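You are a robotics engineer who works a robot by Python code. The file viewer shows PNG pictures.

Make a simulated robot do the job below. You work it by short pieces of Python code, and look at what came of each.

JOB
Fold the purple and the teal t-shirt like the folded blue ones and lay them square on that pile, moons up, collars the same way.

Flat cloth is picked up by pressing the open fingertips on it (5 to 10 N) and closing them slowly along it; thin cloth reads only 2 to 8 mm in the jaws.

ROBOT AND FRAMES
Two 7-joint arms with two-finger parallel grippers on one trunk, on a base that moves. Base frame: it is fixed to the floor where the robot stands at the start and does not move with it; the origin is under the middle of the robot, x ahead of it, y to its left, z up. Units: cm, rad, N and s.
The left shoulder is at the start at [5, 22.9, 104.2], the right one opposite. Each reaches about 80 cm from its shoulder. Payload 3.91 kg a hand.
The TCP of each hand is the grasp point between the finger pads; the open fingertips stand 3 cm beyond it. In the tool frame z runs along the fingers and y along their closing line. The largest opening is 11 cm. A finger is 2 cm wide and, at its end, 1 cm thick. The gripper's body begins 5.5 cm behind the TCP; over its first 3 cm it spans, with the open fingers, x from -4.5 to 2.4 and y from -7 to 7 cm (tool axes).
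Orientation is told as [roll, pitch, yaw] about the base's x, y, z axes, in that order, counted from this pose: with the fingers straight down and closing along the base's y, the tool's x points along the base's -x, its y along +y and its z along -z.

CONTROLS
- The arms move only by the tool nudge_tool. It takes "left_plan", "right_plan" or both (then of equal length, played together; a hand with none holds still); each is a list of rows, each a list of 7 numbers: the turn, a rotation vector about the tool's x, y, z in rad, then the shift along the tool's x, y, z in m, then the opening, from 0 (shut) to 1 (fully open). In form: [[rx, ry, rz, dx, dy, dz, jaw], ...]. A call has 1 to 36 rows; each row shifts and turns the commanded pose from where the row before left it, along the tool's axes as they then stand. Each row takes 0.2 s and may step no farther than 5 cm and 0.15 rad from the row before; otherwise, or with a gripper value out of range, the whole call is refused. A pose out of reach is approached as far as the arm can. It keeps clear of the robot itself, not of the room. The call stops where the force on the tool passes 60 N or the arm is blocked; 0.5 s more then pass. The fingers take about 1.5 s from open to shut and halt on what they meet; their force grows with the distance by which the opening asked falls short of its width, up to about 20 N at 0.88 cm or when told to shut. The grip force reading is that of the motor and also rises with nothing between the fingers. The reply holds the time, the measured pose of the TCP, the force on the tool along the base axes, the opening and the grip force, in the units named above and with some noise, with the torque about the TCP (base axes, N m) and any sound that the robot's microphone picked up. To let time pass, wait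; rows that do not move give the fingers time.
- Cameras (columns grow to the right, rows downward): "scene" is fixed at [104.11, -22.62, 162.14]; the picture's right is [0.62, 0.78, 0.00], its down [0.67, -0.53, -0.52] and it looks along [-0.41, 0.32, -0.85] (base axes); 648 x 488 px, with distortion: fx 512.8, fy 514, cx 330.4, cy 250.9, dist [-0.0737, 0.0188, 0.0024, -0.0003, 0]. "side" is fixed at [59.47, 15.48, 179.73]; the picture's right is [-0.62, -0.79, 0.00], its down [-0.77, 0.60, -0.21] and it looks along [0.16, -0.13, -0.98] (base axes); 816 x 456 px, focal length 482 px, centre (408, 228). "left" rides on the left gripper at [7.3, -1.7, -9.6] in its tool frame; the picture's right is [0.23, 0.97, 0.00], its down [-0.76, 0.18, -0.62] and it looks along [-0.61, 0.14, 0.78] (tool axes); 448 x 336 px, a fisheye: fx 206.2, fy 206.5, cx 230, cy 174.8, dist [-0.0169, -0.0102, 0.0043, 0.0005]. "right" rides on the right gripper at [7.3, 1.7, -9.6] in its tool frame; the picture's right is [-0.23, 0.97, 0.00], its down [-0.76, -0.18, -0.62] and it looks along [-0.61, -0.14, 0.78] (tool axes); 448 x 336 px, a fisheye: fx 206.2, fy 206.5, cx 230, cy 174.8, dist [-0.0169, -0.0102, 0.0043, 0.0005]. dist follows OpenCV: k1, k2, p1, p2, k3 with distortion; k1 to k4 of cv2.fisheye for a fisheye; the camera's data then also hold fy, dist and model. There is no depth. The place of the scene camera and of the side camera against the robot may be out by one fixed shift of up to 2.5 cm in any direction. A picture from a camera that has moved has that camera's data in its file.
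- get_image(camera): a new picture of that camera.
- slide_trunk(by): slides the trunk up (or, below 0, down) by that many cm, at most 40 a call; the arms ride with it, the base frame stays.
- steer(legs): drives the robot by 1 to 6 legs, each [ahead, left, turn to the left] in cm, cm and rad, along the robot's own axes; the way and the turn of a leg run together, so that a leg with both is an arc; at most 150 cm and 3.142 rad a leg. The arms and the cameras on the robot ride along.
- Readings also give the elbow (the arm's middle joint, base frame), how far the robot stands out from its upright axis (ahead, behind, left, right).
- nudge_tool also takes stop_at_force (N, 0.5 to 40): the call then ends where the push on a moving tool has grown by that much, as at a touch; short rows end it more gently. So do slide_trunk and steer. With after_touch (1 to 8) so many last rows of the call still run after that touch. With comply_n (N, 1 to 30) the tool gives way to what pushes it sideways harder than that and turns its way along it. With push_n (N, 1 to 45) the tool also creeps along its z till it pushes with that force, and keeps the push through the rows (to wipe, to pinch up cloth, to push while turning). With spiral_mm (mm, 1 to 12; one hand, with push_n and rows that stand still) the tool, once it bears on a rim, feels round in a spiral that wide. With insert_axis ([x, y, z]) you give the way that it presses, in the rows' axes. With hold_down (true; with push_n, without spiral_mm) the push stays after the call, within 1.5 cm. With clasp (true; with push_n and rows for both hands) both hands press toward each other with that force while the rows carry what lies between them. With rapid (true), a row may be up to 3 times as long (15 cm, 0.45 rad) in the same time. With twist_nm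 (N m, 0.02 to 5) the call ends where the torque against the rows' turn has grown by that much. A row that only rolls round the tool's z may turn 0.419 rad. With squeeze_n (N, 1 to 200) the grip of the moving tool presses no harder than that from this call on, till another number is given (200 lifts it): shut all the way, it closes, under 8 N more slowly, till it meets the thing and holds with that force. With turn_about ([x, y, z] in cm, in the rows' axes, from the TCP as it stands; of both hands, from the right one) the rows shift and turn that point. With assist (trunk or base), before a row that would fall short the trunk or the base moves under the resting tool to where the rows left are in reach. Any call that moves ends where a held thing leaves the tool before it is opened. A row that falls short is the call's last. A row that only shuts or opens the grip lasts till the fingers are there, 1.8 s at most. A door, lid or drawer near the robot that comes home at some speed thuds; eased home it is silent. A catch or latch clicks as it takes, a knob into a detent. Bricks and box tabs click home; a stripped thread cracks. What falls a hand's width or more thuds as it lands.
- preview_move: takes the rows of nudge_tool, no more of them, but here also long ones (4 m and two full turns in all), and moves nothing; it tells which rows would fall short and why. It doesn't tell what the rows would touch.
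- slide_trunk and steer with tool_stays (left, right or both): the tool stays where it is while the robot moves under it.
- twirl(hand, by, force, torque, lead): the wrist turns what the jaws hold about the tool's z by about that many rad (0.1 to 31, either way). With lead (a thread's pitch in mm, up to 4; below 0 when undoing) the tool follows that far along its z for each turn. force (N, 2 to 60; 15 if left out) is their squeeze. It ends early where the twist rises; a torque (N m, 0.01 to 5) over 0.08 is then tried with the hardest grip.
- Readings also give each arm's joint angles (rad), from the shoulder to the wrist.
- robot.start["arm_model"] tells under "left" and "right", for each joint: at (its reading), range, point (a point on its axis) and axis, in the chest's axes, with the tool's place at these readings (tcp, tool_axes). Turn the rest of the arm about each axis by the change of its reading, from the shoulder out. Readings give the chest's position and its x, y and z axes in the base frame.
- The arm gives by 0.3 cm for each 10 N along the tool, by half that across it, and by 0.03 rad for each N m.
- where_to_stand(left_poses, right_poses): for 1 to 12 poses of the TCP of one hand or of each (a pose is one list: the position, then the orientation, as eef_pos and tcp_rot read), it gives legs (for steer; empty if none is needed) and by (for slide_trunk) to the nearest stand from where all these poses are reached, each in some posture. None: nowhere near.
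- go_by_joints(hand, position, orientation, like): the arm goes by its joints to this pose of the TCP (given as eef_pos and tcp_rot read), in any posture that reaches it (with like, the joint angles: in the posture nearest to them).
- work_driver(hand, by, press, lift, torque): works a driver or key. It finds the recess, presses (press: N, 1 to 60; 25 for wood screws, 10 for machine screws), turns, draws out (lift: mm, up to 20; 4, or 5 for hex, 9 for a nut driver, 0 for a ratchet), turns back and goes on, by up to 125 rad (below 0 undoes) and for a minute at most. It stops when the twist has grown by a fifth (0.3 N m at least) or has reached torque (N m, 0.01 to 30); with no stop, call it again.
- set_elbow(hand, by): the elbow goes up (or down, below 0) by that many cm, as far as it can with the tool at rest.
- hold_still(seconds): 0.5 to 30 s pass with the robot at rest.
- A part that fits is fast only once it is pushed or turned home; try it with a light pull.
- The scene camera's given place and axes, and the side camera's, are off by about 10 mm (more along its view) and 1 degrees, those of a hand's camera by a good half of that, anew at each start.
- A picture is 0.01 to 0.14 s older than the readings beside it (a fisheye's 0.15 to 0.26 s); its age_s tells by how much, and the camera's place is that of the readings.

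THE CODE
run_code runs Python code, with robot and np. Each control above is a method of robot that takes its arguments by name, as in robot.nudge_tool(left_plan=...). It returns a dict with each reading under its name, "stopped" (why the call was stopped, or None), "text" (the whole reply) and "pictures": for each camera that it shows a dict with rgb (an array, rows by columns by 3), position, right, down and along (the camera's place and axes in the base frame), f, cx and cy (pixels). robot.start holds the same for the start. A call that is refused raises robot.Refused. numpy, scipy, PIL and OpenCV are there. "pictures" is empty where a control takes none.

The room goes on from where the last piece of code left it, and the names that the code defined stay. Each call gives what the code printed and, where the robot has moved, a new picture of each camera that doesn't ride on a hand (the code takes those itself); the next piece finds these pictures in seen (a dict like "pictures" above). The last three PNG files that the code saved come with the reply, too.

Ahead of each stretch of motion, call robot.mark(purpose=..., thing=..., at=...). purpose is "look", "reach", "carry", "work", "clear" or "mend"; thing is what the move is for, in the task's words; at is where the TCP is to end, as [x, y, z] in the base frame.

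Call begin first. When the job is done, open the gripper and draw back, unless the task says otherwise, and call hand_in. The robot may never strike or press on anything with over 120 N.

Request:
begin()

```text
The code runs in /workdir/runs/start0.
time_s: 0.0
left_eef_pos: [51.42, 11.03, 108.54]
left_tcp_rot: [0.003, 0.0, -0.007]
left_wrist_force: [0.0, 0.0, 0.0]
left_moment: [0.0, 0.0, 0.0]
left_opening: 11.0
left_grasp_force: 0.1
left_joint angles: [2.234, 0.305, -1.934, 1.152, -0.948, 1.716, -2.375]
left_elbow: [29.19, 30.41, 122.21]
right_eef_pos: [37.88, -16.89, 107.42]
right_tcp_rot: [-0.009, 0.0, 0.004]
right_wrist_force: [0.0, 0.0, 0.0]
right_moment: [0.0, 0.0, 0.0]
right_opening: 11.0
right_grasp_force: 0.1
right_joint angles: [2.407, 0.716, -1.878, 1.838, -0.916, 1.684, -2.087]
right_elbow: [22.0, -41.8, 121.99]
trunk travel left (down, up): [-26.2, 24.1]
robot x, y, heading: [-0.24, -0.42, -0.001]
stands out: [56.0, 30.0, 38.0, 49.0]
chest position: [-0.01, -0.02, 104.14]
chest axes: [[1.0, 0.0, 0.0], [0.0, 1.0, 0.0], [0.0, 0.0, 1.0]]
at 0 s; pictures: scene, side
```

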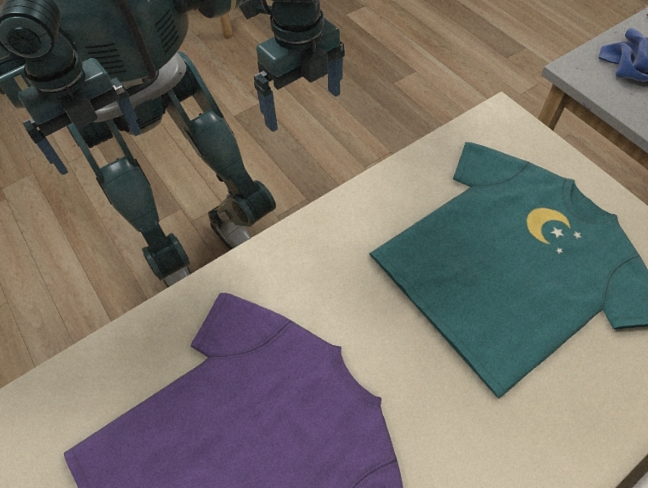

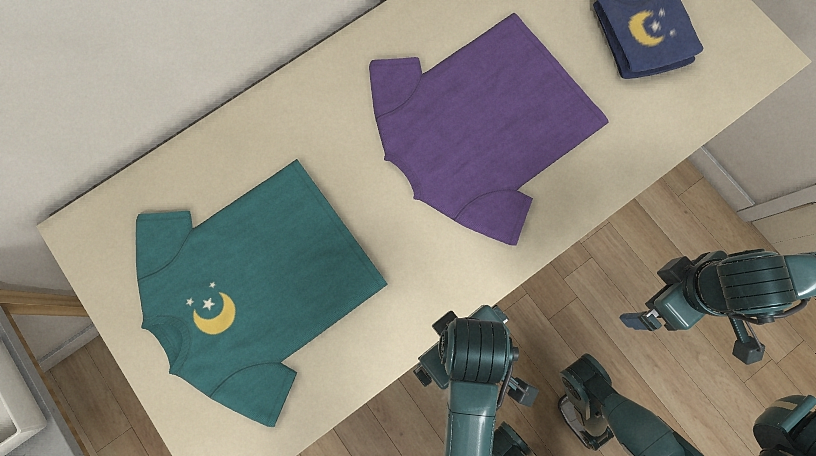

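```python
import numpy as np, cv2, json
from PIL import Image
print({k:(v if k not in ('pictures',) else list(v.keys())) for k,v in robot.start.items() if k!='text'})
for k,p in robot.start['pictures'].items():
    print(k,{a:b for a,b in p.items() if a!='rgb'})
S=robot.start['pictures']
im=S['side']['rgb']
Image.fromarray(im[0:120,560:740]).resize((1080,720),Image.LANCZOS).save('pile.png')
Image.fromarray(im).resize((1632,912),Image.LANCZOS).save('side0.png')
Image.fromarray(S['scene']['rgb']).resize((1296,976),Image.LANCZOS).save('scene0.png')
```

```text
{'stopped': None, 'time_s': 0.0, 'left_eef_pos': [51.42, 11.03, 108.54], 'left_tcp_rot': [0.003, 0.0, -0.007], 'left_wrist_force': [0.0, 0.0, 0.0], 'left_moment': [0.0, 0.0, 0.0], 'left_opening': 11.0, 'left_grasp_force': 0.1, 'left_joint angles': [2.234, 0.305, -1.934, 1.152, -0.948, 1.716, -2.375], 'left_elbow': [29.19, 30.41, 122.21], 'right_eef_pos': [37.88, -16.89, 107.42], 'right_tcp_rot': [-0.009, 0.0, 0.004], 'right_wrist_force': [0.0, 0.0, 0.0], 'right_moment': [0.0, 0.0, 0.0], 'right_opening': 11.0, 'right_grasp_force': 0.1, 'right_joint angles': [2.407, 0.716, -1.878, 1.838, -0.916, 1.684, -2.087], 'right_elbow': [22.0, -41.8, 121.99], 'trunk travel left (down, up)': [-26.2, 24.1], 'robot x, y, heading': [-0.24, -0.42, -0.001], 'stands out': [56.0, 30.0, 38.0, 49.0], 'chest position': [-0.01, -0.02, 104.14], 'chest axes': [[1.0, 0.0, 0.0], [0.0, 1.0, 0.0], [0.0, 0.0, 1.0]], 'pictures': ['scene', 'right', 'left', 'side'], 'arm_model': {'left': {'at': [2.23437, 0.30561, -1.9347, 1.15174, -0.94719, 1.71548, -2.37557], 'range': [[-1.15192, 2.96706], [-0.40143, 2.56563], [-2.56563, 2.56563], [0.03491, 2.51327], [-2.86234, 2.86234], [-2.00713, 2.00713], [-3.00197, 3.00197]], 'point': [[5.0, 16.46, 0.0], [5.0, 22.9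, 0.0], [11.99, 25.7, 5.46], [29.17, 30.44, 18.0], [36.98, 25.08, 20.51], [51.43, 10.96, 23.39], [51.43, 10.99, 17.89]], 'axis': [[0.0, -1.0, 0.0], [-0.616, 0.0, 0.7878], [-0.7513, -0.3008, -0.5875], [0.4913, 0.3394, -0.8021], [-0.7082, 0.6918, -0.1411], [0.6985, 0.7156, 0.0026], [0.0005, -0.0041, 1.0]], 'slides': [False, False, False, False, False, False, False], 'tcp': [51.42, 11.04, 4.39], 'tool_axes': [[-1.0, 0.0072, 0.0005], [0.0072, 1.0, 0.0041], [-0.0005, 0.0041, -1.0]]}, 'right': {'at': [2.40768, 0.71628, -1.87728, 1.83696, -0.91595, 1.68494, -2.08759], 'range': [[-1.15192, 2.96706], [-0.40143, 2.56563], [-2.56563, 2.56563], [0.03491, 2.51327], [-2.86234, 2.86234], [-2.00713, 2.00713], [-3.00197, 3.00197]], 'point': [[5.0, -16.46, 0.0], [5.0, -22.9, 0.0], [9.7, -29.01, 5.21], [21.95, -41.82, 17.89], [27.94, -34.39, 20.12], [37.89, -16.71, 22.29], [37.9, -16.76, 16.79]], 'axis': [[0.0, -1.0, 0.0], [0.7425, 0.0, -0.6698], [0.5052, -0.6566, 0.56], [-0.5752, 0.2276, 0.7857], [0.4878, 0.8665, 0.1061], [-0.8712, 0.491, -0.0048], [0.0003, -0.0092, -1.0]], 'slides': [False, False, False, False, False, False, False], 'tcp': [37.9, -16.88, 3.29], 'tool_axes': [[-1.0, -0.0035, -0.0003], [-0.0035, 1.0, -0.0092], [0.0003, -0.0092, -1.0]]}}}
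scene {'position': array([104.11, -22.62, 162.14]), 'right': array([0.6196, 0.7849, 0.    ]), 'down': array([ 0.6711, -0.5298, -0.5186]), 'along': array([-0.4071,  0.3213, -0.855 ]), 'f': 512.8, 'cx': 330.4, 'cy': 250.9, 'fy': 514.0, 'dist': array([-0.0737,  0.0188,  0.0024, -0.0003,  0.    ]), 'model': 'radial', 'age_s': 0.02}
right {'position': array([ 30.63, -15.23, 116.95]), 'right': array([ 0.2236,  0.9746, -0.009 ]), 'down': array([ 0.7636, -0.1695,  0.623 ]), 'along': array([ 0.6058, -0.1463, -0.7821]), 'f': 206.2, 'cx': 230.0, 'cy': 174.8, 'fy': 206.5, 'dist': array([-0.0169, -0.0102,  0.0043,  0.0005]), 'model': 'fisheye', 'age_s': 0.247}
left {'position': array([ 44.11,   9.27, 118.21]), 'right': array([-0.2205,  0.9754,  0.0051]), 'down': array([0.7646, 0.1696, 0.6219]), 'along': array([ 0.6057,  0.141 , -0.7832]), 'f': 206.2, 'cx': 230.0, 'cy': 174.8, 'fy': 206.5, 'dist': array([-0.0169, -0.0102,  0.0043,  0.0005]), 'model': 'fisheye', 'age_s': 0.254}
side {'position': array([ 59.47,  15.48, 179.73]), 'right': array([-0.6169, -0.787 ,  0.    ]), 'down': array([-0.7698,  0.6034, -0.2083]), 'along': array([ 0.164 , -0.1285, -0.9781]), 'f': 482.5, 'cx': 408.0, 'cy': 228.0, 'age_s': 0.05}
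at 0 s; pictures: pile.png, side0.png, scene0.png
```

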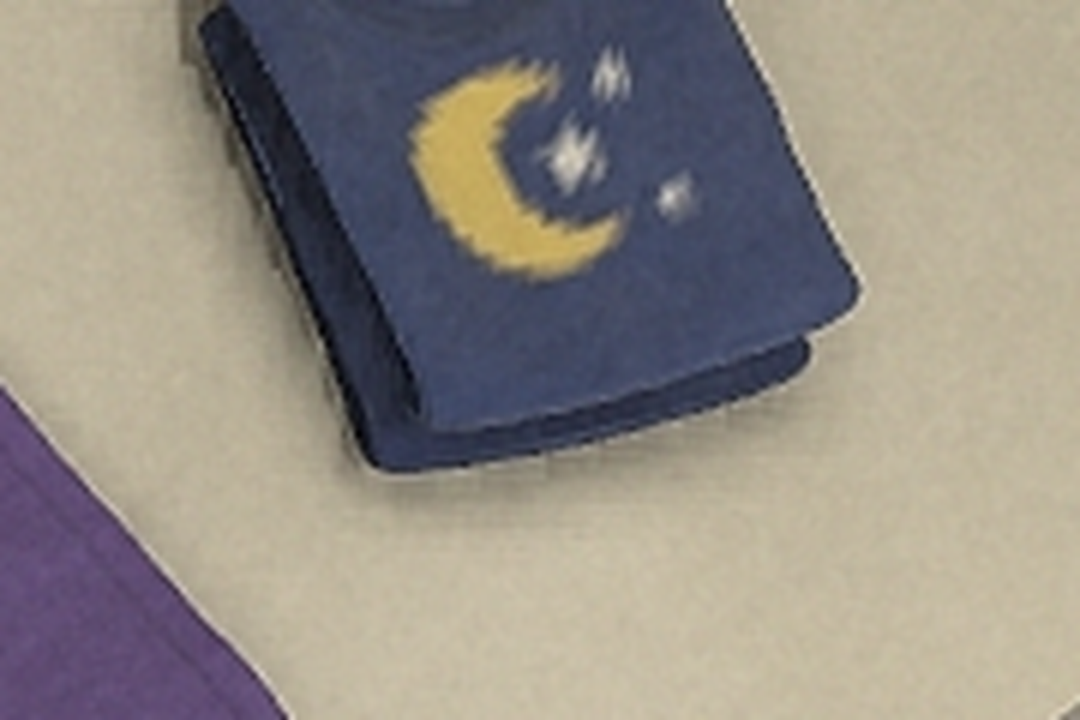

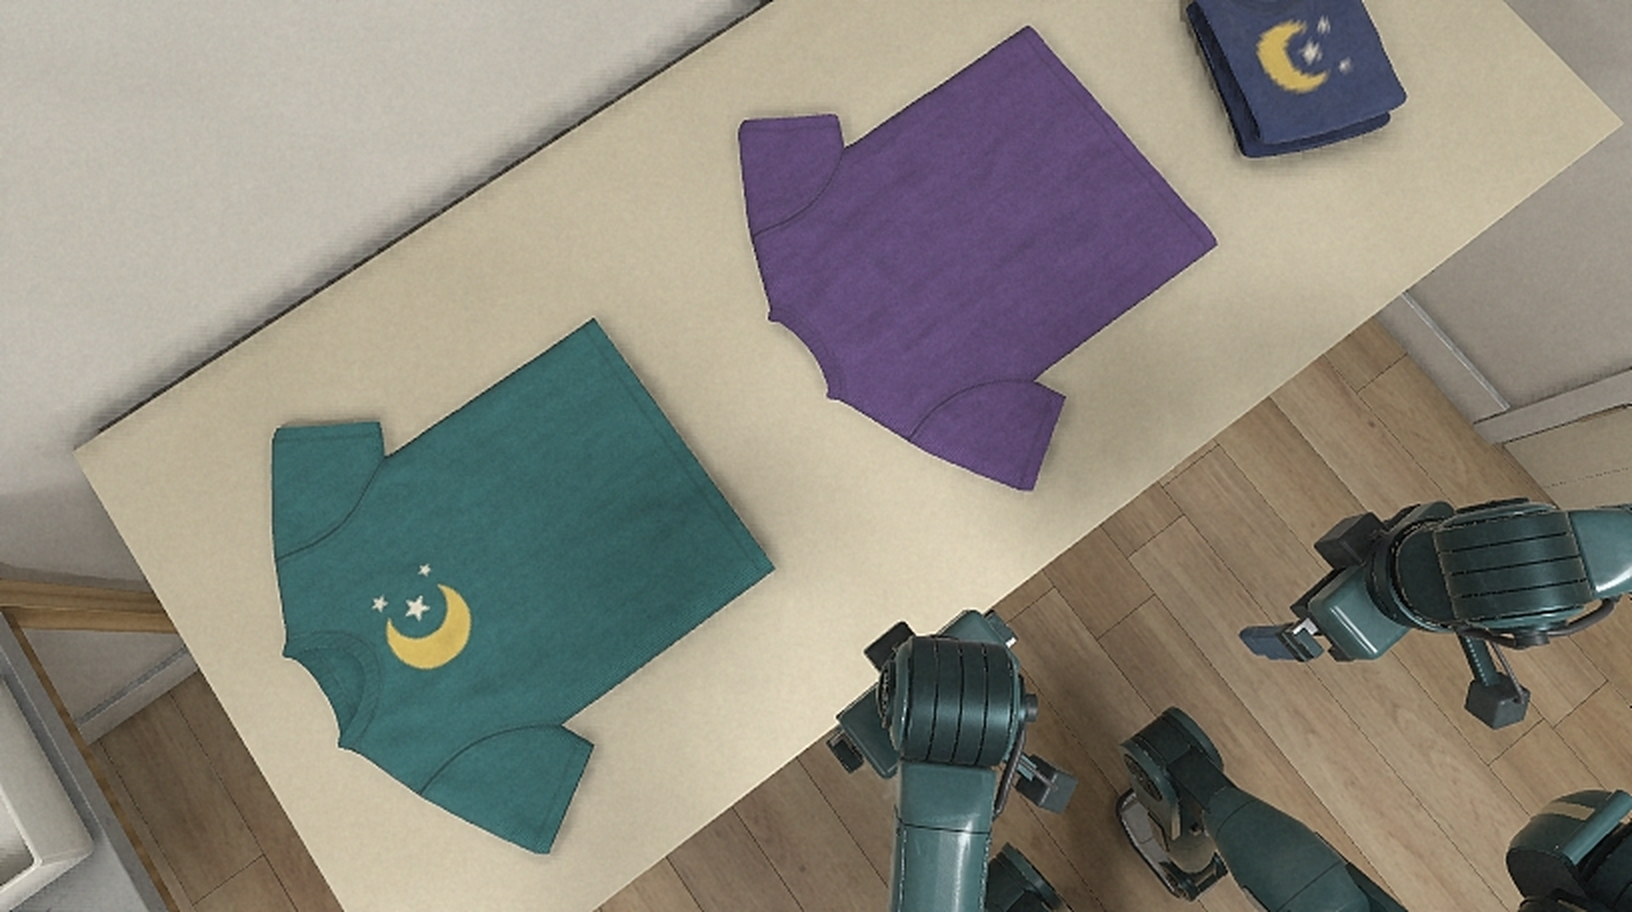

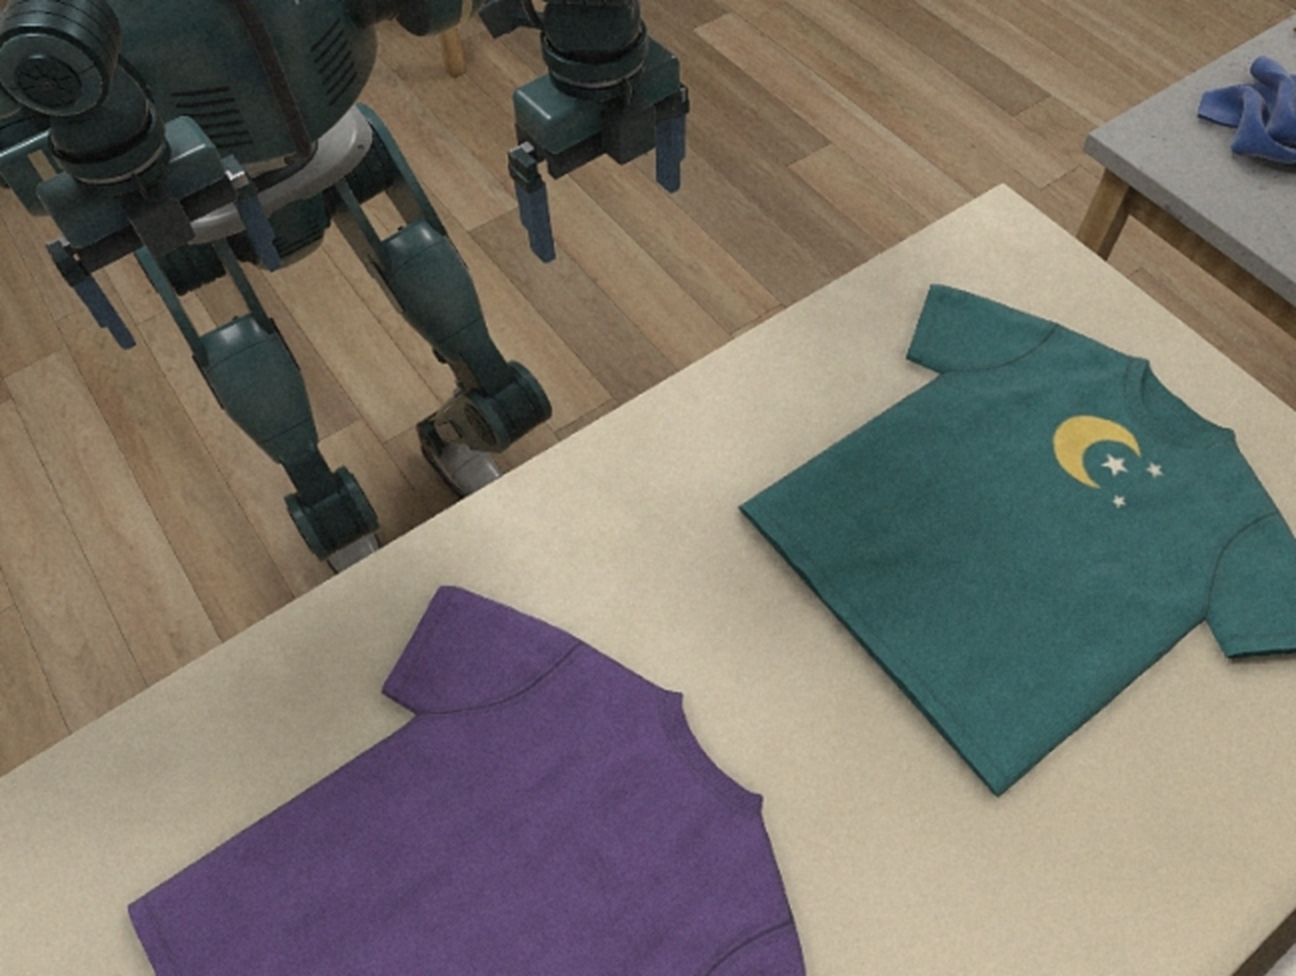

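```python
from scipy.spatial.transform import Rotation as Rot
def ray(c,uv):
    uv=np.array(uv,float).reshape(-1,1,2)
    K=np.array([[c['f'],0,c['cx']],[0,c.get('fy',c['f']),c['cy']],[0,0,1]])
    m=c.get('model')
    if m=='fisheye': n=cv2.fisheye.undistortPoints(uv,K,np.array(c['dist'],float))
    elif m=='radial': n=cv2.undistortPoints(uv,K,np.array(c['dist'],float))
    else: n=cv2.undistortPoints(uv,K,np.zeros(5))
    n=n.reshape(-1,2)
    d=n[:,:1]*np.array(c['right'])+n[:,1:]*np.array(c['down'])+np.array(c['along'])
    return d/np.linalg.norm(d,axis=1,keepdims=True)
def proj(c,P):
    P=np.array(P,float).reshape(-1,3)-np.array(c['position'])
    X=np.stack([P@np.array(c['right']),P@np.array(c['down']),P@np.array(c['along'])],1)
    f=c['f'];fy=c.get('fy',f);m=c.get('model')
    if m=='fisheye':
        r=np.hypot(X[:,0],X[:,1]);th=np.arctan2(r,X[:,2]);k=c['dist']
        td=th*(1+k[0]*th**2+k[1]*th**4+k[2]*th**6+k[3]*th**8)
        x=X[:,0]/np.maximum(r,1e-9)*td;y=X[:,1]/np.maximum(r,1e-9)*td
        bad=th>1.45
    else:
        x=X[:,0]/X[:,2];y=X[:,1]/X[:,2];bad=X[:,2]<=0
        if m=='radial':
            k1,k2,p1,p2,k3=c['dist'];r2=x*x+y*y;s=1+k1*r2+k2*r2**2+k3*r2**3
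            bad|=r2>1.2
            x,y=x*s+2*p1*x*y+p2*(r2+2*x*x),y*s+p1*(r2+2*y*y)+2*p2*x*y
    o=np.stack([f*x+c['cx'],fy*y+c['cy']],1);o[bad]=-1e4
    return o
def onz(c,uv,z):
    d=ray(c,uv);p=np.array(c['position'])
    return p+d*((z-p[2])/d[:,2])[:,None]
def tri(cs,uvs):
    A=np.zeros((3,3));b=np.zeros(3);L=[]
    for c,uv in zip(cs,uvs):
        d=ray(c,uv)[0];M=np.eye(3)-np.outer(d,d);A+=M;b+=M@np.array(c['position']);L.append((M,np.array(c['position'])))
    P=np.linalg.solve(A,b)
    return P,[round(float(np.linalg.norm(M@(P-p))),2) for M,p in L]
pairs={'teal hem near':((740,508),(774,568)),'teal hem far':((999,796),(594,319)),'teal sl near out':((932,285),(549,854)),'teal sl near in':((907,357),(594,745)),
'teal col near':((1146,360),(340,745)),'teal col far':((1233,430),(284,655)),'star':((1114,464),(416,608)),'pur sl':((443,587),(1031,490)),'pur sl in':((383,691),(1065,397)),'pur hem':((129,906),(1217,243)),'pur col n':((682,693),(829,398)),'pur col f':((762,796),(769,318))}
for k,(a,b) in pairs.items():
    P,e=tri([S['scene'],S['side']],[np.array(a)/2-.25,np.array(b)/2-.25]);print(k,P.round(1),e)
for h in ('left','right'):
    Image.fromarray(S[h]['rgb']).resize((896,672),Image.LANCZOS).save(h+'.png')
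```

```text
teal hem near [69.9 13.3 80.1] [0.34, 0.34]
teal hem far [103.4  12.2  80.2] [0.3, 0.3]
teal sl near out [61.5 47.4 80.6] [0.57, 0.57]
teal sl near in [67.  38.  80.8] [0.47, 0.47]
teal col near [82.6 57.8 80.5] [0.44, 0.44]
teal col far [93.6 57.7 80.4] [0.49, 0.49]
star [88.9 44.2 81.2] [0.32, 0.32]
pur sl [ 59.7 -12.8  80.1] [0.32, 0.32]
pur sl in [ 65.1 -22.1  80.6] [0.32, 0.32]
pur hem [ 68.  -46.8  80.5] [0.39, 0.39]
pur col n [80.6 -2.3 80.2] [0.37, 0.37]
pur col f [91.5 -2.8 80.6] [0.25, 0.25]
at 0 s; pictures: left.png, right.png
```

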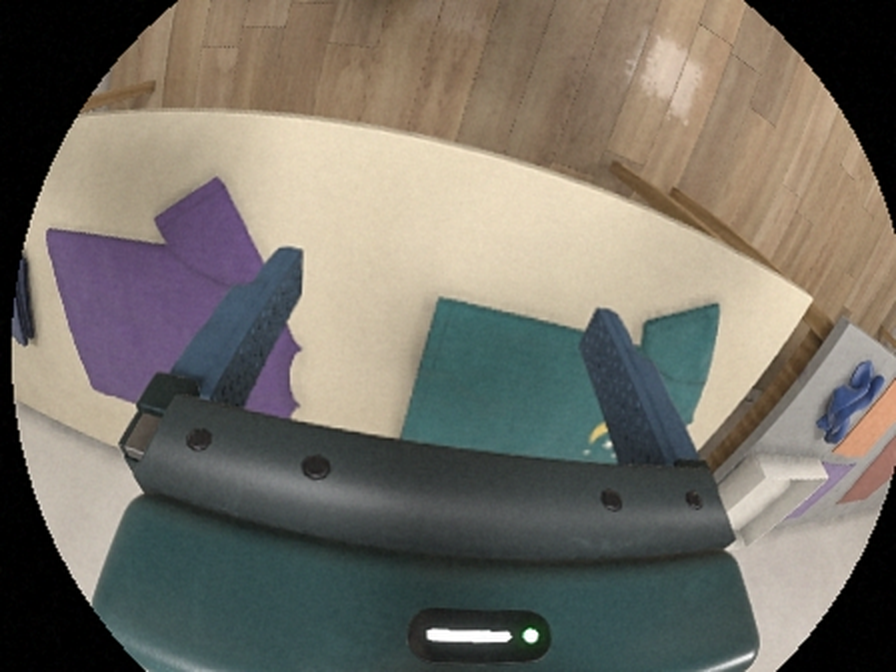

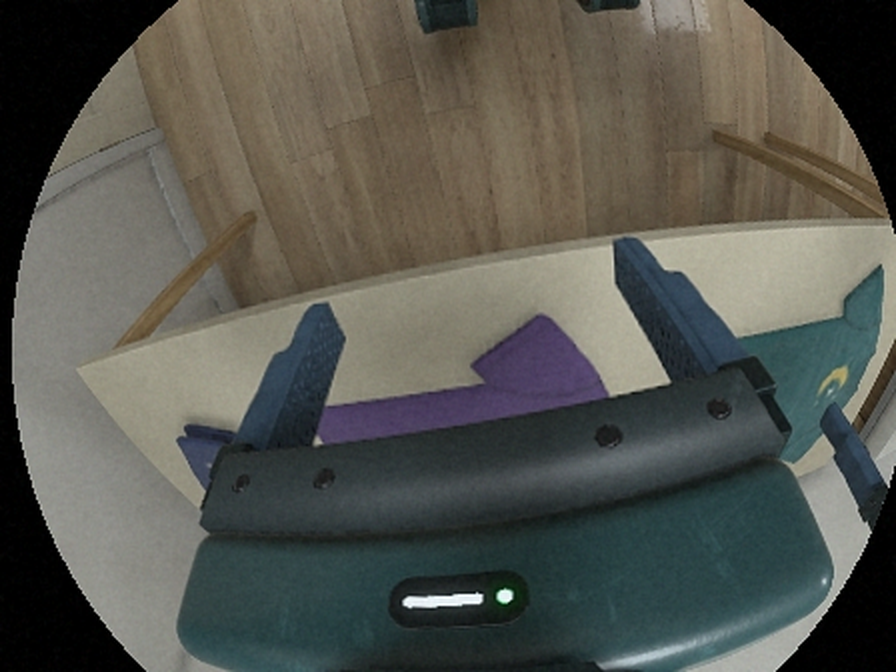

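```python
def ortho(c,z,x0=45,x1=125,y0=-105,y1=75,s=8,grid=10):
    # picture: up = +x, left = +y
    xs=np.arange(x1,x0,-1/s);ys=np.arange(y1,y0,-1/s)
    X,Y=np.meshgrid(xs,ys,indexing='ij')
    uv=proj(c,np.stack([X.ravel(),Y.ravel(),np.full(X.size,z)],1)).astype(np.float32)
    o=cv2.remap(c['rgb'],uv[:,0].reshape(X.shape),uv[:,1].reshape(X.shape),cv2.INTER_CUBIC)
    o=np.ascontiguousarray(o)
    if grid:
        ov=o.copy()
        for x in np.arange(np.ceil(x0/grid)*grid,x1,grid):
            r=int(round((x1-x)*s));cv2.line(ov,(0,r),(o.shape[1],r),(255,255,255),1)
        for y in np.arange(np.ceil(y0/grid)*grid,y1,grid):
            r=int(round((y1-y)*s));cv2.line(ov,(r,0),(r,o.shape[0]),(255,255,255),1)
        o=cv2.addWeighted(o,.72,ov,.28,0)
        for x in np.arange(np.ceil(x0/grid)*grid,x1,grid):
            r=int(round((x1-x)*s));cv2.putText(o,str(int(x)),(2,r-2),0,.45,(255,0,0),1)
        for y in np.arange(np.ceil(y0/grid)*grid,y1,grid):
            r=int(round((y1-y)*s));cv2.putText(o,str(int(y)),(r+2,12),0,.45,(255,0,0),1)
    return o
def save(a,n): Image.fromarray(a).save(n)
save(ortho(S['side'],80.4),'o_side.png');save(ortho(S['scene'],80.4),'o_scene.png');save(ortho(S['left'],80.4),'o_left.png')
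```

```text
at 0 s; pictures: o_side.png, o_scene.png, o_left.png
```

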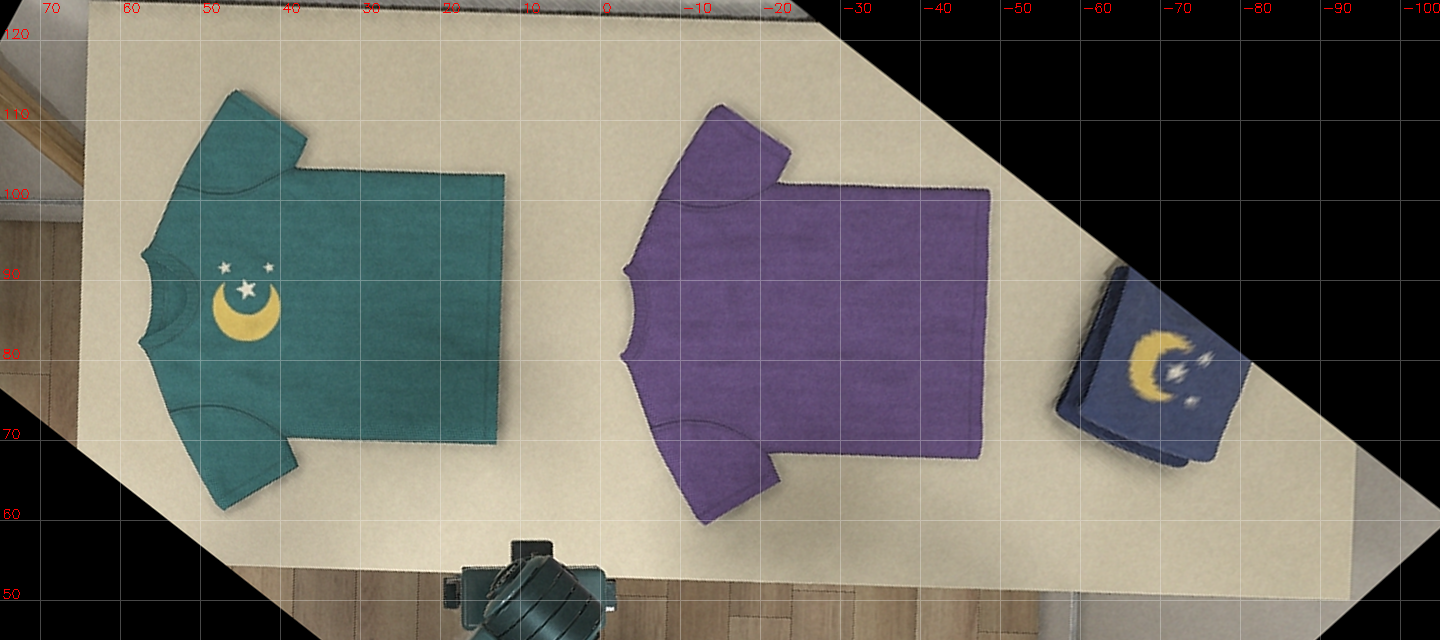

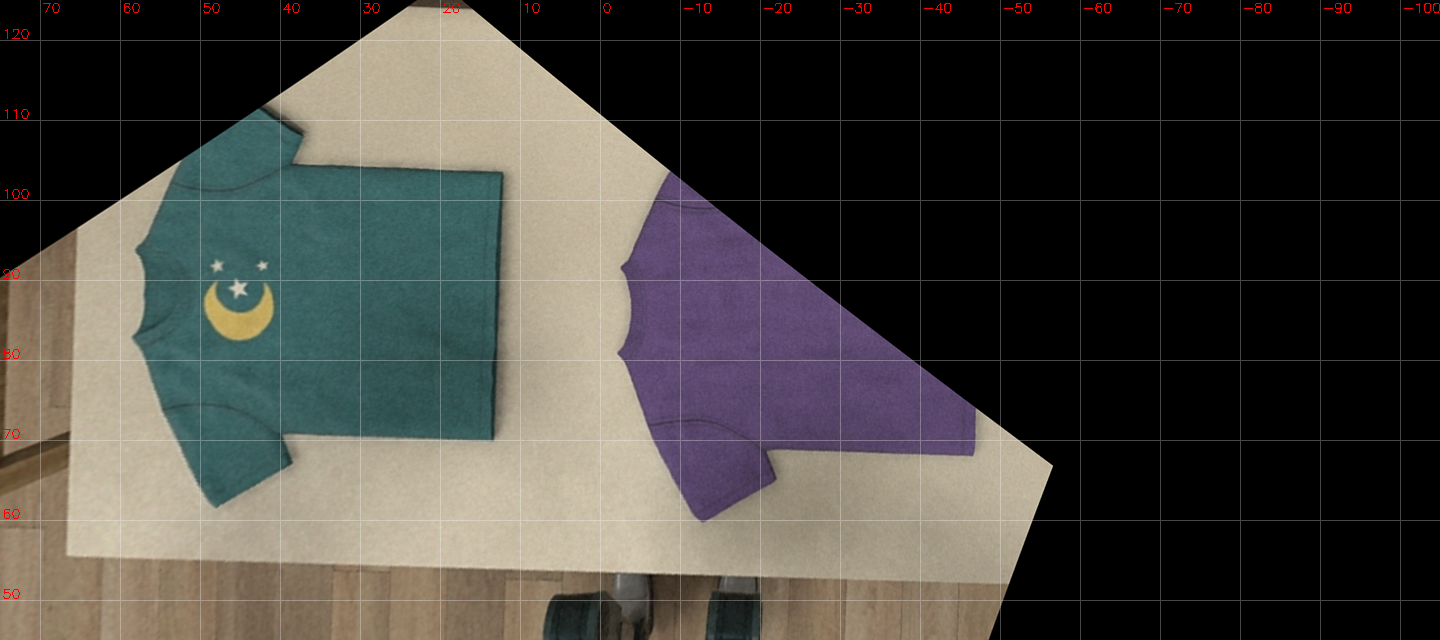

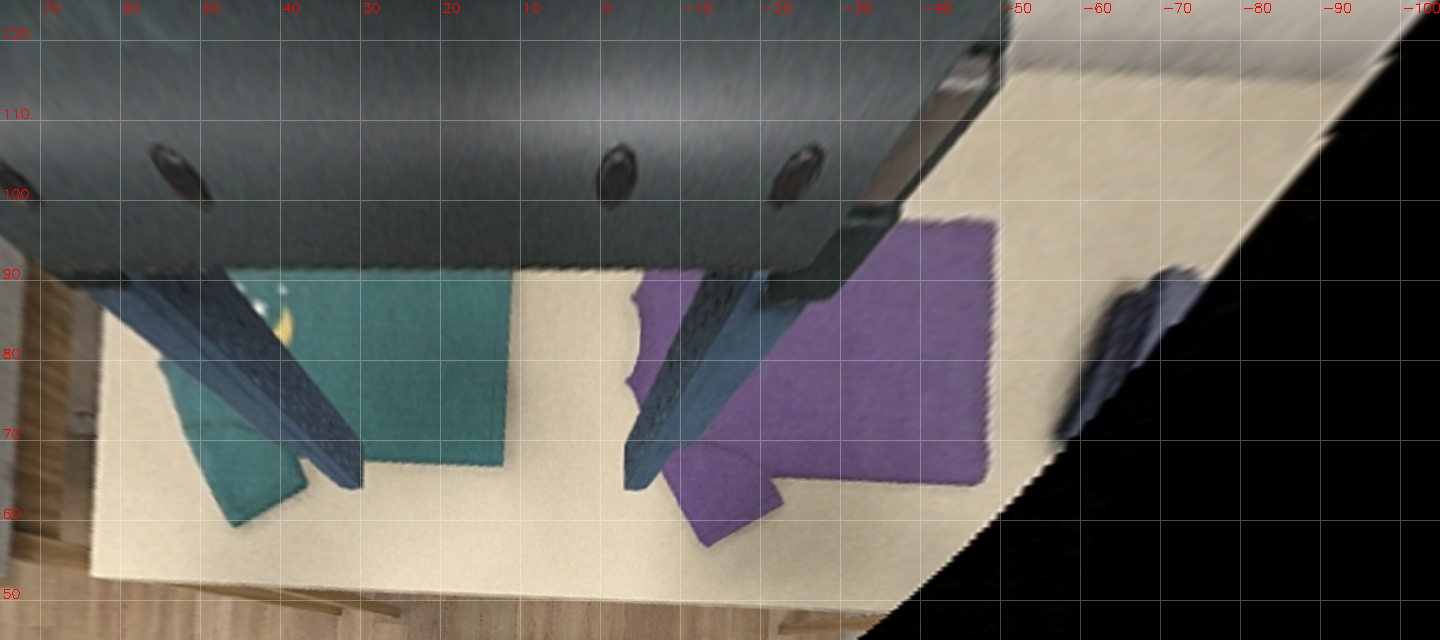

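```python
R0=np.diag([-1.,1,-1])
def Rm(rpy): return Rot.from_euler('xyz',rpy).as_matrix()@R0
def rpy_of(R): return Rot.from_matrix(R@R0.T).as_euler('xyz')
st=robot.start
def tips(r,h):
    R=Rm(r[h+'_tcp_rot']);p=np.array(r[h+'_eef_pos']);w=r[h+'_opening']/2
    out=[]
    for s in(-1,1):
        out.append([p+R@np.array([a,s*(w+b),3]) for a,b in((-1,0),(1,0),(1,1),(-1,1))])
    return np.array(out)
def crop(c,u,v,half,k,polys=()):
    u0=int(u)-half;v0=int(v)-half
    M=np.array([[k,0,-u0*k+(k-1)/2],[0,k,-v0*k+(k-1)/2]],float)
    o=cv2.warpAffine(c['rgb'],M,(2*half*k,2*half*k),flags=cv2.INTER_CUBIC)
    for P in polys:
        q=proj(c,P)@M[:,:2].T+M[:,2]
        cv2.polylines(o,[q.round().astype(np.int32)],True,(255,0,0),1)
    cv2.putText(o,f'{u0},{v0}',(2,12),0,.45,(255,255,0),1)
    return o
T=[]
for cam,h in(('scene','left'),('scene','right'),('left','left'),('right','right'),('side','right'),('right','left')):
    for t in tips(st,h):
        u,v=proj(S[cam],t.mean(0))[0]
        T.append(crop(S[cam],u,v,20,8,[t]));print(cam,h,round(u,1),round(v,1))
save(np.vstack([np.hstack(T[i:i+4]) for i in(0,4,8)]),'tips.png')
print(onz(S['side'],[(702,147),(750,205),(738,215),(816,185)],0))
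print(robot.where_to_stand(left_poses=[[105,-15,83,0,0,0],[60,-15,83,0,0,0]],right_poses=[[98,-46,83,0,0,0],[66,-46,83,0,0,0]]))
print(robot.where_to_stand(left_poses=[[105,-15,83,0,-.5,0],[60,-15,83,0,0,0]],right_poses=[[98,-46,83,0,-.5,0],[66,-46,83,0,0,0]]))
```

```text
scene left 259.5 117.1
scene left 321.2 84.5
scene right 58.9 156.5
scene right 129.8 120.6
left left 149.2 132.2
left left 304.8 163.0
right right 156.0 163.0
right right 313.4 131.8
side right 688.0 286.6
side right 631.7 335.6
right left 414.6 214.7
right left 457.0 195.8
[[  43.71717589 -119.69624012    0.        ]
 [  15.55367982 -117.26938992    0.        ]
 [  15.63556244 -110.75146006    0.        ]
 [   5.32937538 -143.31294756    0.        ]]
{'stopped': None, 'text': 'legs: None\nby: None', 'legs': None, 'by': None, 'pictures': {}}
{'stopped': None, 'text': 'legs: None\nby: None', 'legs': None, 'by': None, 'pictures': {}}
at 0 s; pictures: scene, side, tips.png
```

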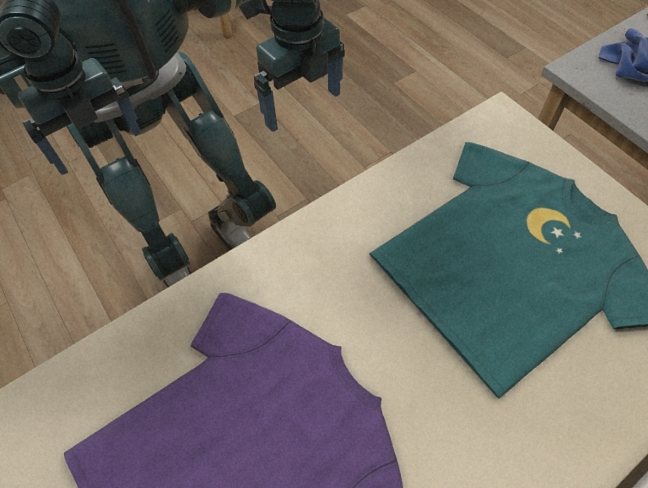

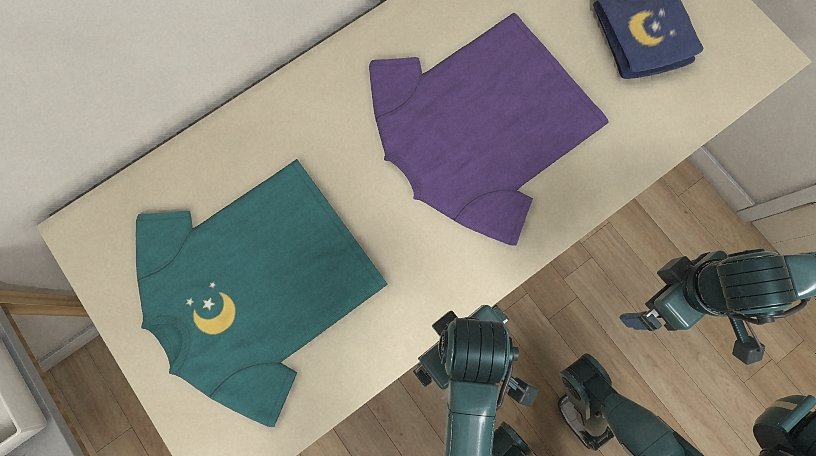

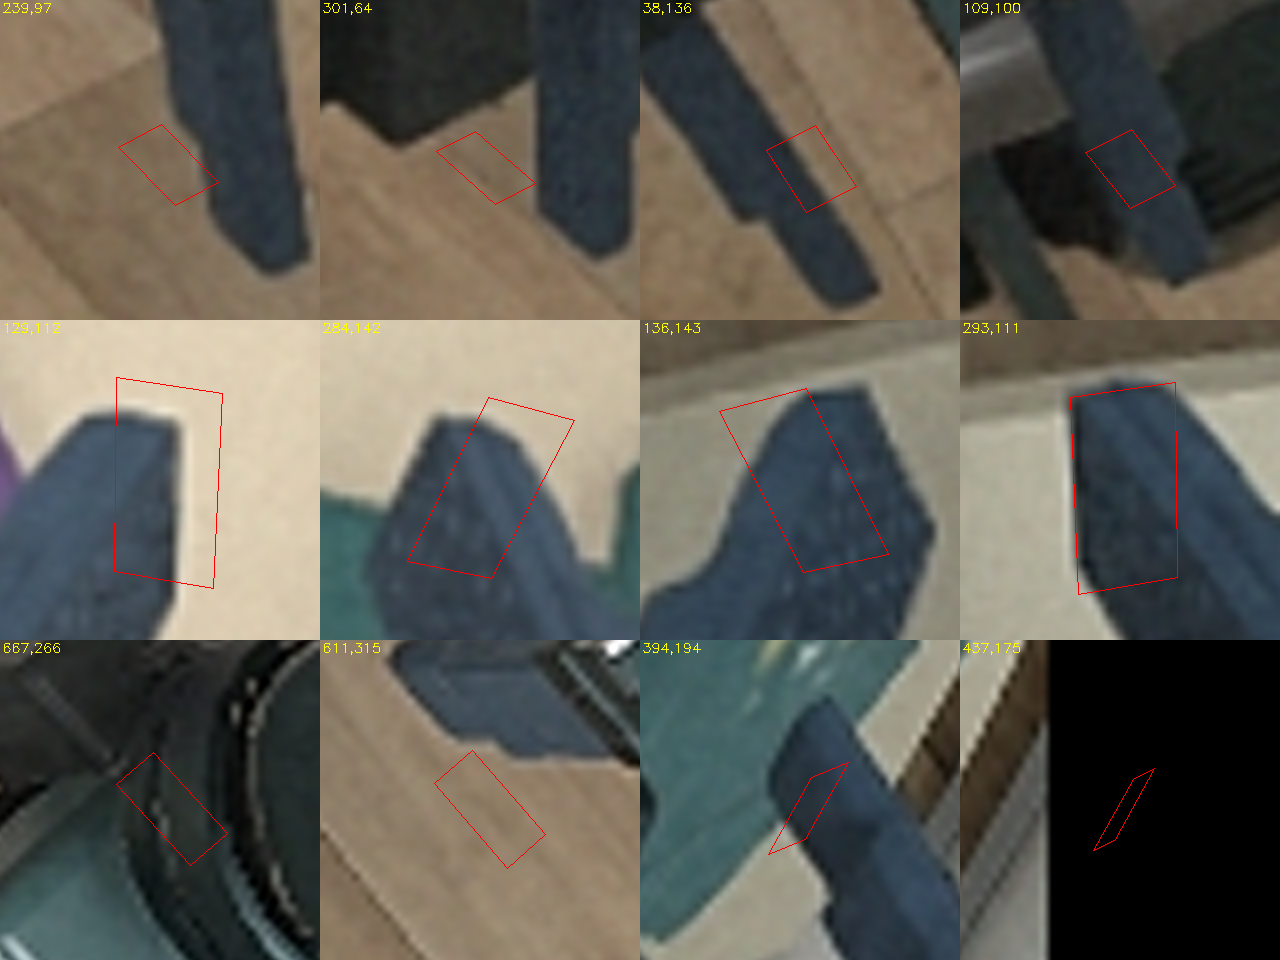

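```python
from scipy.optimize import least_squares
h2=lambda p:np.array(p,float)/2-.25
obs=[]  # (camname, camdict, pointname, uv)
for k,(a,b) in pairs.items():
    obs+= [('scene',S['scene'],k,h2(a)),('side',S['side'],k,h2(b))]
for k,p in {'teal hem near':(440,297),'teal sl near out':(719,304),'teal sl near in':(645,321),'pur sl':(219,178),'pur sl in':(155,218),'pur hem':(48,230),'pur hem far':(94,388),'pur col n':(301,347),'tabNL':(812,298)}.items(): obs.append(('left',S['left'],k,h2(p)))
for k,p in {'pur sl':(541,314),'pur sl in':(472,367),'teal sl near out':(882,264),'teal sl near in':(843,302),'tabNR':(78,368)}.items(): obs.append(('right',S['right'],k,h2(p)))
obs+=[('side',S['side'],'pur hem far',h2((1030,26))),('side',S['side'],'tabNR',h2((1623,123))),('scene',S['scene'],'tabNL',h2((1003,184)))]
tl=tips(st,'left').mean(1);tr=tips(st,'right').mean(1)
known=[('scene',S['scene'],tl[0],(270.1,125.9),2.5),('scene',S['scene'],tl[1],(334.2,91.5),2.5),('scene',S['scene'],tr[0],(61.6,168.7),2.5),('scene',S['scene'],tr[1],(135,130.4),2.5),('side',S['side'],tr[1],(626.2,320.3),2.5),
('left',S['left'],tl[0],(144,135.2),1),('left',S['left'],tl[1],(298.8,165.5),1),('right',S['right'],tr[0],(162.5,162),1),('right',S['right'],tr[1],(312.9,131.3),1)]
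CN=['scene','side','left','right']
def corr(c,name,x):
    i=CN.index(name);d=x[3+6*i:9+6*i]
    A=np.stack([c['right'],c['down'],c['along']],1)
    A2=A@Rot.from_rotvec(d[3:]).as_matrix()
    o=dict(c);o['position']=np.array(c['position'])+A@d[:3]+(x[:3] if i<2 else 0)
    o['right'],o['down'],o['along']=A2.T
    return o
def BA(obs,known,zk=None,flat=lambda n:0.25 if not n.startswith('tab') else 0):
    names=sorted({o[2] for o in obs});P0=[]
    for n in names:
        o=[q for q in obs if q[2]==n][0];P0.append(onz(o[1],o[3],80)[0])
    def res(x):
        r=[x[:3]/1.5]
        for i in range(4):
            d=x[3+6*i:9+6*i];r+= [d[:3]/(np.array([.5,.5,.9]) if i<2 else np.array([.35,.35,.5])),d[3:]/(0.011 if i<2 else 0.007)]
        P=x[28:].reshape(-1,3)
        for cn,c,n,uv in obs: r.append((proj(corr(c,cn,x),P[names.index(n)])[0]-uv)/(0.8 if cn in('scene','side') else 1.3))
        for cn,c,p,uv,s in known: r.append((proj(corr(c,cn,x),p)[0]-uv)/s)
        for n,p in zip(names,P):
            if n!='star' and not n.startswith('free'): r.append([(p[2]-x[27]-flat(n))/0.2])
        if zk is not None: r.append([(x[27]-zk)/0.1])
        return np.concatenate(r)
    s=least_squares(res,np.r_[np.zeros(27),80,np.ravel(P0)],loss='soft_l1')
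    cov=np.linalg.inv(s.jac.T@s.jac)
    print('cost',s.cost,'table z',s.x[27].round(2),'+-',np.sqrt(cov[27,27]).round(2),'shift',s.x[:3].round(2))
    for i in range(4): print(CN[i],s.x[3+6*i:9+6*i].round(3))
    return s.x[:28],dict(zip(names,s.x[28:].reshape(-1,3)))
CAL,PTS=BA(obs,known)
for k,v in PTS.items(): print(k,v.round(1))
def C(pics,n): return corr(pics[n],n,CAL)
save(ortho(C(S,'side'),CAL[27]+.3),'o_side.png')
```

```text
cost 12.438948616385957 table z 79.79 +- 0.36 shift [-2.76  0.48 -0.99]
scene [ 0.015 -0.415  0.568 -0.001 -0.01   0.004]
side [ 0.067 -0.183  0.698 -0.001  0.002  0.004]
left [ 0.295 -0.216 -0.097 -0.002  0.011 -0.002]
right [-0.337  0.131 -0.712 -0.001  0.002  0.013]
pur col f [88.1 -2.6 80.1]
pur col n [77.4 -2.2 80. ]
pur hem [ 64.7 -46.2  80.1]
pur hem far [ 97.6 -47.8  80. ]
pur sl [ 56.7 -12.5  80. ]
pur sl in [ 61.9 -21.7  80.2]
star [85.6 43.6 80.8]
tabNL [52.6 65.4 79.8]
tabNR [ 47.  -92.3  79.8]
teal col far [90.2 56.8 80. ]
teal col near [79.4 57.1 80. ]
teal hem far [99.8 12.1 80. ]
teal hem near [66.8 13.2 80. ]
teal sl near in [64.  37.7 80.1]
teal sl near out [58.6 46.9 80.1]
at 0 s; pictures: o_side.png
```

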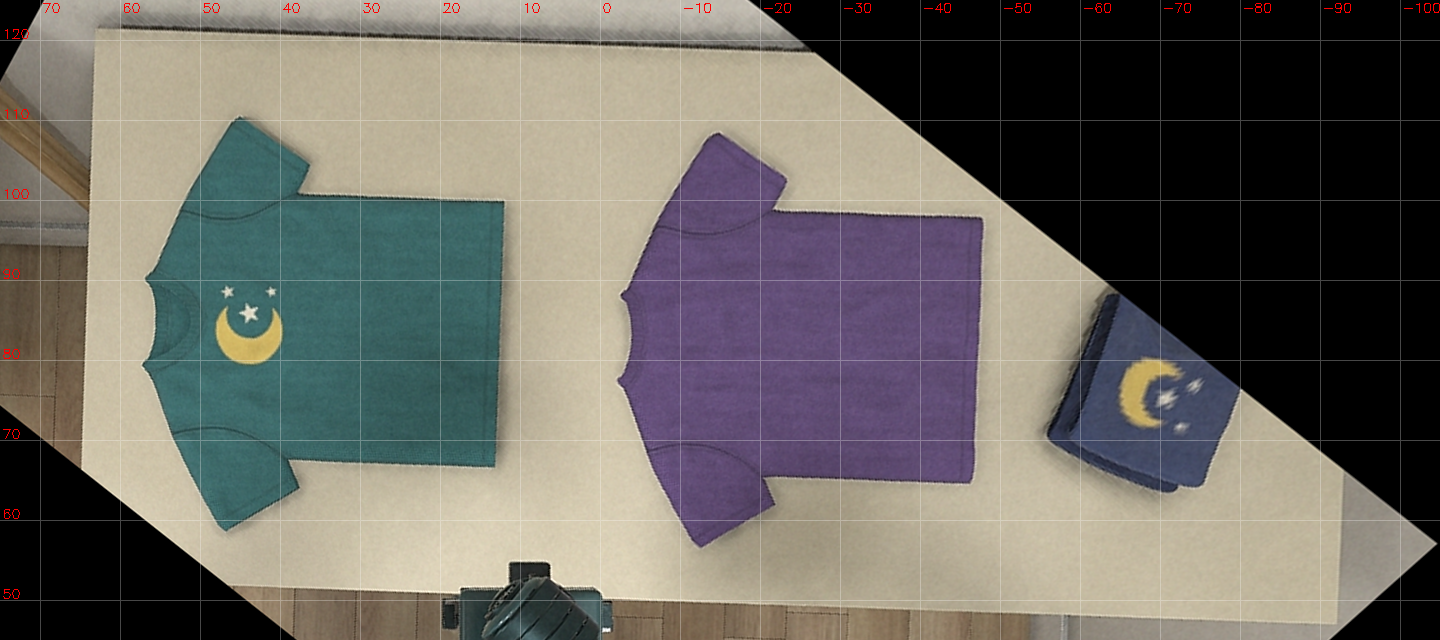

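```python
def wts(l=None,r=None):
    kw={}
    if l: kw['left_poses']=l
    if r: kw['right_poses']=r
    o=robot.where_to_stand(**kw);return o['legs'],o['by']
for x in (70,80,85,90,95,100):
    print(x,wts([[x,-15,83,0,0,0]]), wts([[x,-15,83,0,-.6,0]]))
AM=robot.start['arm_model']
def fk(h,q):
    m=AM[h];R=np.eye(3);t=np.zeros(3);pts=[]
    for i in range(7):
        a=np.array(m['axis'][i]);p=np.array(m['point'][i]);Ri=Rot.from_rotvec(a/np.linalg.norm(a)*(q[i]-m['at'][i])).as_matrix()
        pts.append(R@p+t)
        t=R@(p-Ri@p)+t;R=R@Ri
    return R@np.array(m['tcp'])+t,R@np.array(m['tool_axes']).T,np.array(pts)
for h in('left','right'):
    p,R,pts=fk(h,st[h+'_joint angles']);print(p,R.round(3),np.linalg.norm(pts[3]-pts[1]),np.linalg.norm(pts[5]-pts[3]))
    for q4 in (0.035,.2,.4,.6):
        q=list(st[h+'_joint angles']);q[3]=q4;pts=fk(h,q)[2];print(q4,np.linalg.norm(pts[5]-pts[1]))
```

```text
70 ([[22.5, -15.0, 0.0]], 0.0) ([[15.0, -15.0, 0.0]], 0.0)
80 ([[30.0, -22.5, 0.0]], 0.0) ([[22.5, -15.0, 0.0]], 0.0)
85 ([[30.0, -15.0, 0.0], [0.0, 0.0, -0.262]], 0.0) ([[30.0, -15.0, 0.0]], 0.0)
90 ([[30.0, -15.0, 0.0], [0.0, 0.0, -0.524]], 0.0) ([[30.0, -22.5, 0.0]], 0.0)
95 ([[30.0, -30.0, 0.0], [0.0, 0.0, -0.524]], 0.0) ([[30.0, -15.0, 0.0], [0.0, 0.0, -0.262]], 0.0)
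100 ([[30.0, 0.0, 0.0], [0.0, 0.0, -1.571]], 0.0) ([[30.0, -15.0, 0.0], [0.0, 0.0, -0.524]], 0.0)
[51.40844147 11.01416626  4.38001416] [[-1.     0.008 -0.001]
 [ 0.008  1.     0.005]
 [ 0.001  0.005 -1.   ]] 31.065100758508144 30.06709317997338
0.035 61.06196612879664
0.2 61.09570733565385
0.4 60.57976637427907
0.6 59.458700151333254
[ 37.89079094 -16.86583956   3.22981144] [[-1.    -0.004 -0.001]
 [-0.004  1.    -0.01 ]
 [ 0.001 -0.01  -1.   ]] 31.069615391281967 30.06585603051132
0.035 61.06555851596762
0.2 61.098753062299316
0.4 60.58212378920276
0.6 59.460347638952385
at 0 s; pictures: scene, side
```

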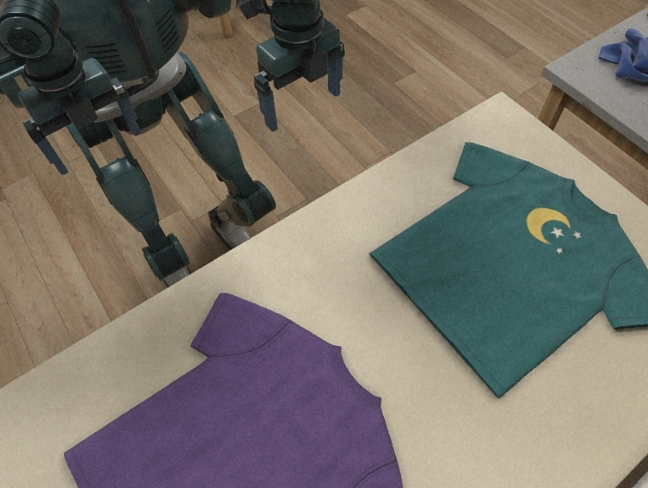

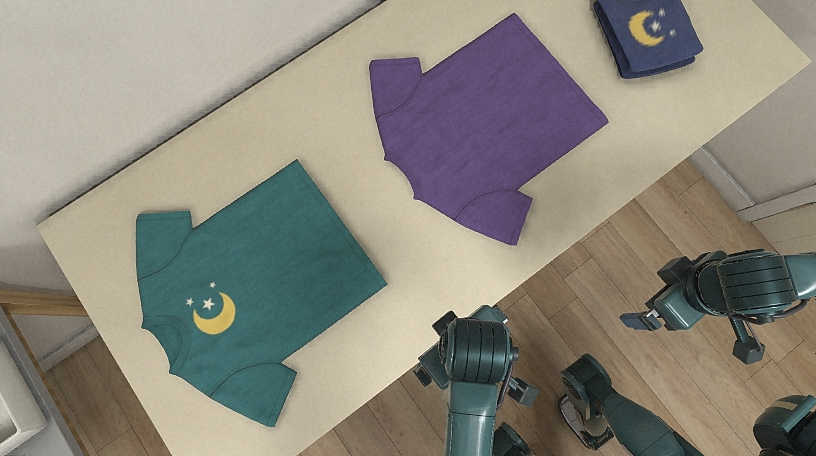

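```python
from scipy.interpolate import PchipInterpolator, CubicSpline
from scipy.spatial.transform import RotationSpline, Slerp
D=np.deg2rad
last=dict(robot.start)
def upd(r):
    global last
    last={**last,**{k:v for k,v in r.items() if k!='pictures'}};return r
def pose(h): return np.array(last[h+'_eef_pos'],float),Rm(last[h+'_tcp_rot'])
def Ry(yaw,tilt=0,toward=0):
    # upright hand with this yaw (deg); then fingers lean by tilt (deg) to point toward the bearing 'toward' (deg)
    ax=np.array([np.sin(D(toward)),-np.cos(D(toward)),0])
    return Rot.from_rotvec(ax*D(tilt)).as_matrix()@Rm([0,0,D(yaw)])
def tip(h):
    p,R=pose(h);return p+3*R[:,2]
def rows_from(h,Ps,Rs,J,start=None):
    p,R=start if start is not None else pose(h);out=[]
    for q,Q,j in zip(Ps,Rs,J):
        out.append([*Rot.from_matrix(R.T@Q).as_rotvec(),*(R.T@(q-p)/100),float(np.clip(j,0,1))]);p,R=q,Q
    return [[float(a) for a in r] for r in out]
def path(h,wps,n,j0,ease=True,start=None):
    # wps: (t in 0..1, fingertip point, R, jaw); returns TCP poses
    p,R=start if start is not None else pose(h)
    ts=[0]+[w[0] for w in wps];P=[p+3*R[:,2]]+[np.array(w[1],float) for w in wps];Rs=[R]+[w[2] for w in wps];J=[j0]+[w[3] for w in wps]
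    u=np.arange(1,n+1)/n
    if ease: u=0.5*u+0.5*(1-np.cos(np.pi*u))/2
    u=np.clip(u,0,1)
    Pi=PchipInterpolator(ts,np.array(P))(u);Ri=Slerp(ts,Rot.from_matrix(np.array(Rs)))(u).as_matrix();Ji=np.interp(u,ts,J)
    return Pi-3*Ri[:,:,2],Ri,Ji
def mx(rows):
    a=np.array(rows);return round(np.linalg.norm(a[:,:3],axis=1).max(),3),round(np.linalg.norm(a[:,3:6],axis=1).max()*100,2)
def show(r):
    for h in('left','right'):
        print(h,'tip',tip(h).round(2),'rpy',np.rad2deg(last[h+'_tcp_rot']).round(1),'F',last[h+'_wrist_force'],'open',last[h+'_opening'],'grip',last[h+'_grasp_force'],'q',last[h+'_joint angles'],'elb',last[h+'_elbow'])
    print('t',last['time_s'],'stopped',r['stopped'],'base',last['robot x, y, heading'],'chest',last['chest position'])
rl=rows_from('left',*path('left',[(1,[40,15,90],Ry(119),.4)],20,1))
rr=rows_from('right',*path('right',[(1,[46,-15,90],Ry(-92),.4)],20,1))
print(mx(rl),mx(rr));o=robot.preview_move(left_plan=rl,right_plan=rr);print(o)
print(Ry(0,30,0)[:,2])
```

```text
(np.float64(0.134), np.float64(1.26)) (np.float64(0.103), np.float64(1.07))
{'stopped': None, 'text': 'every row is in reach', 'every row is in reach': '', 'pictures': {}}
[ 0.5        0.        -0.8660254]
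at 0 s; pictures: scene, side
```

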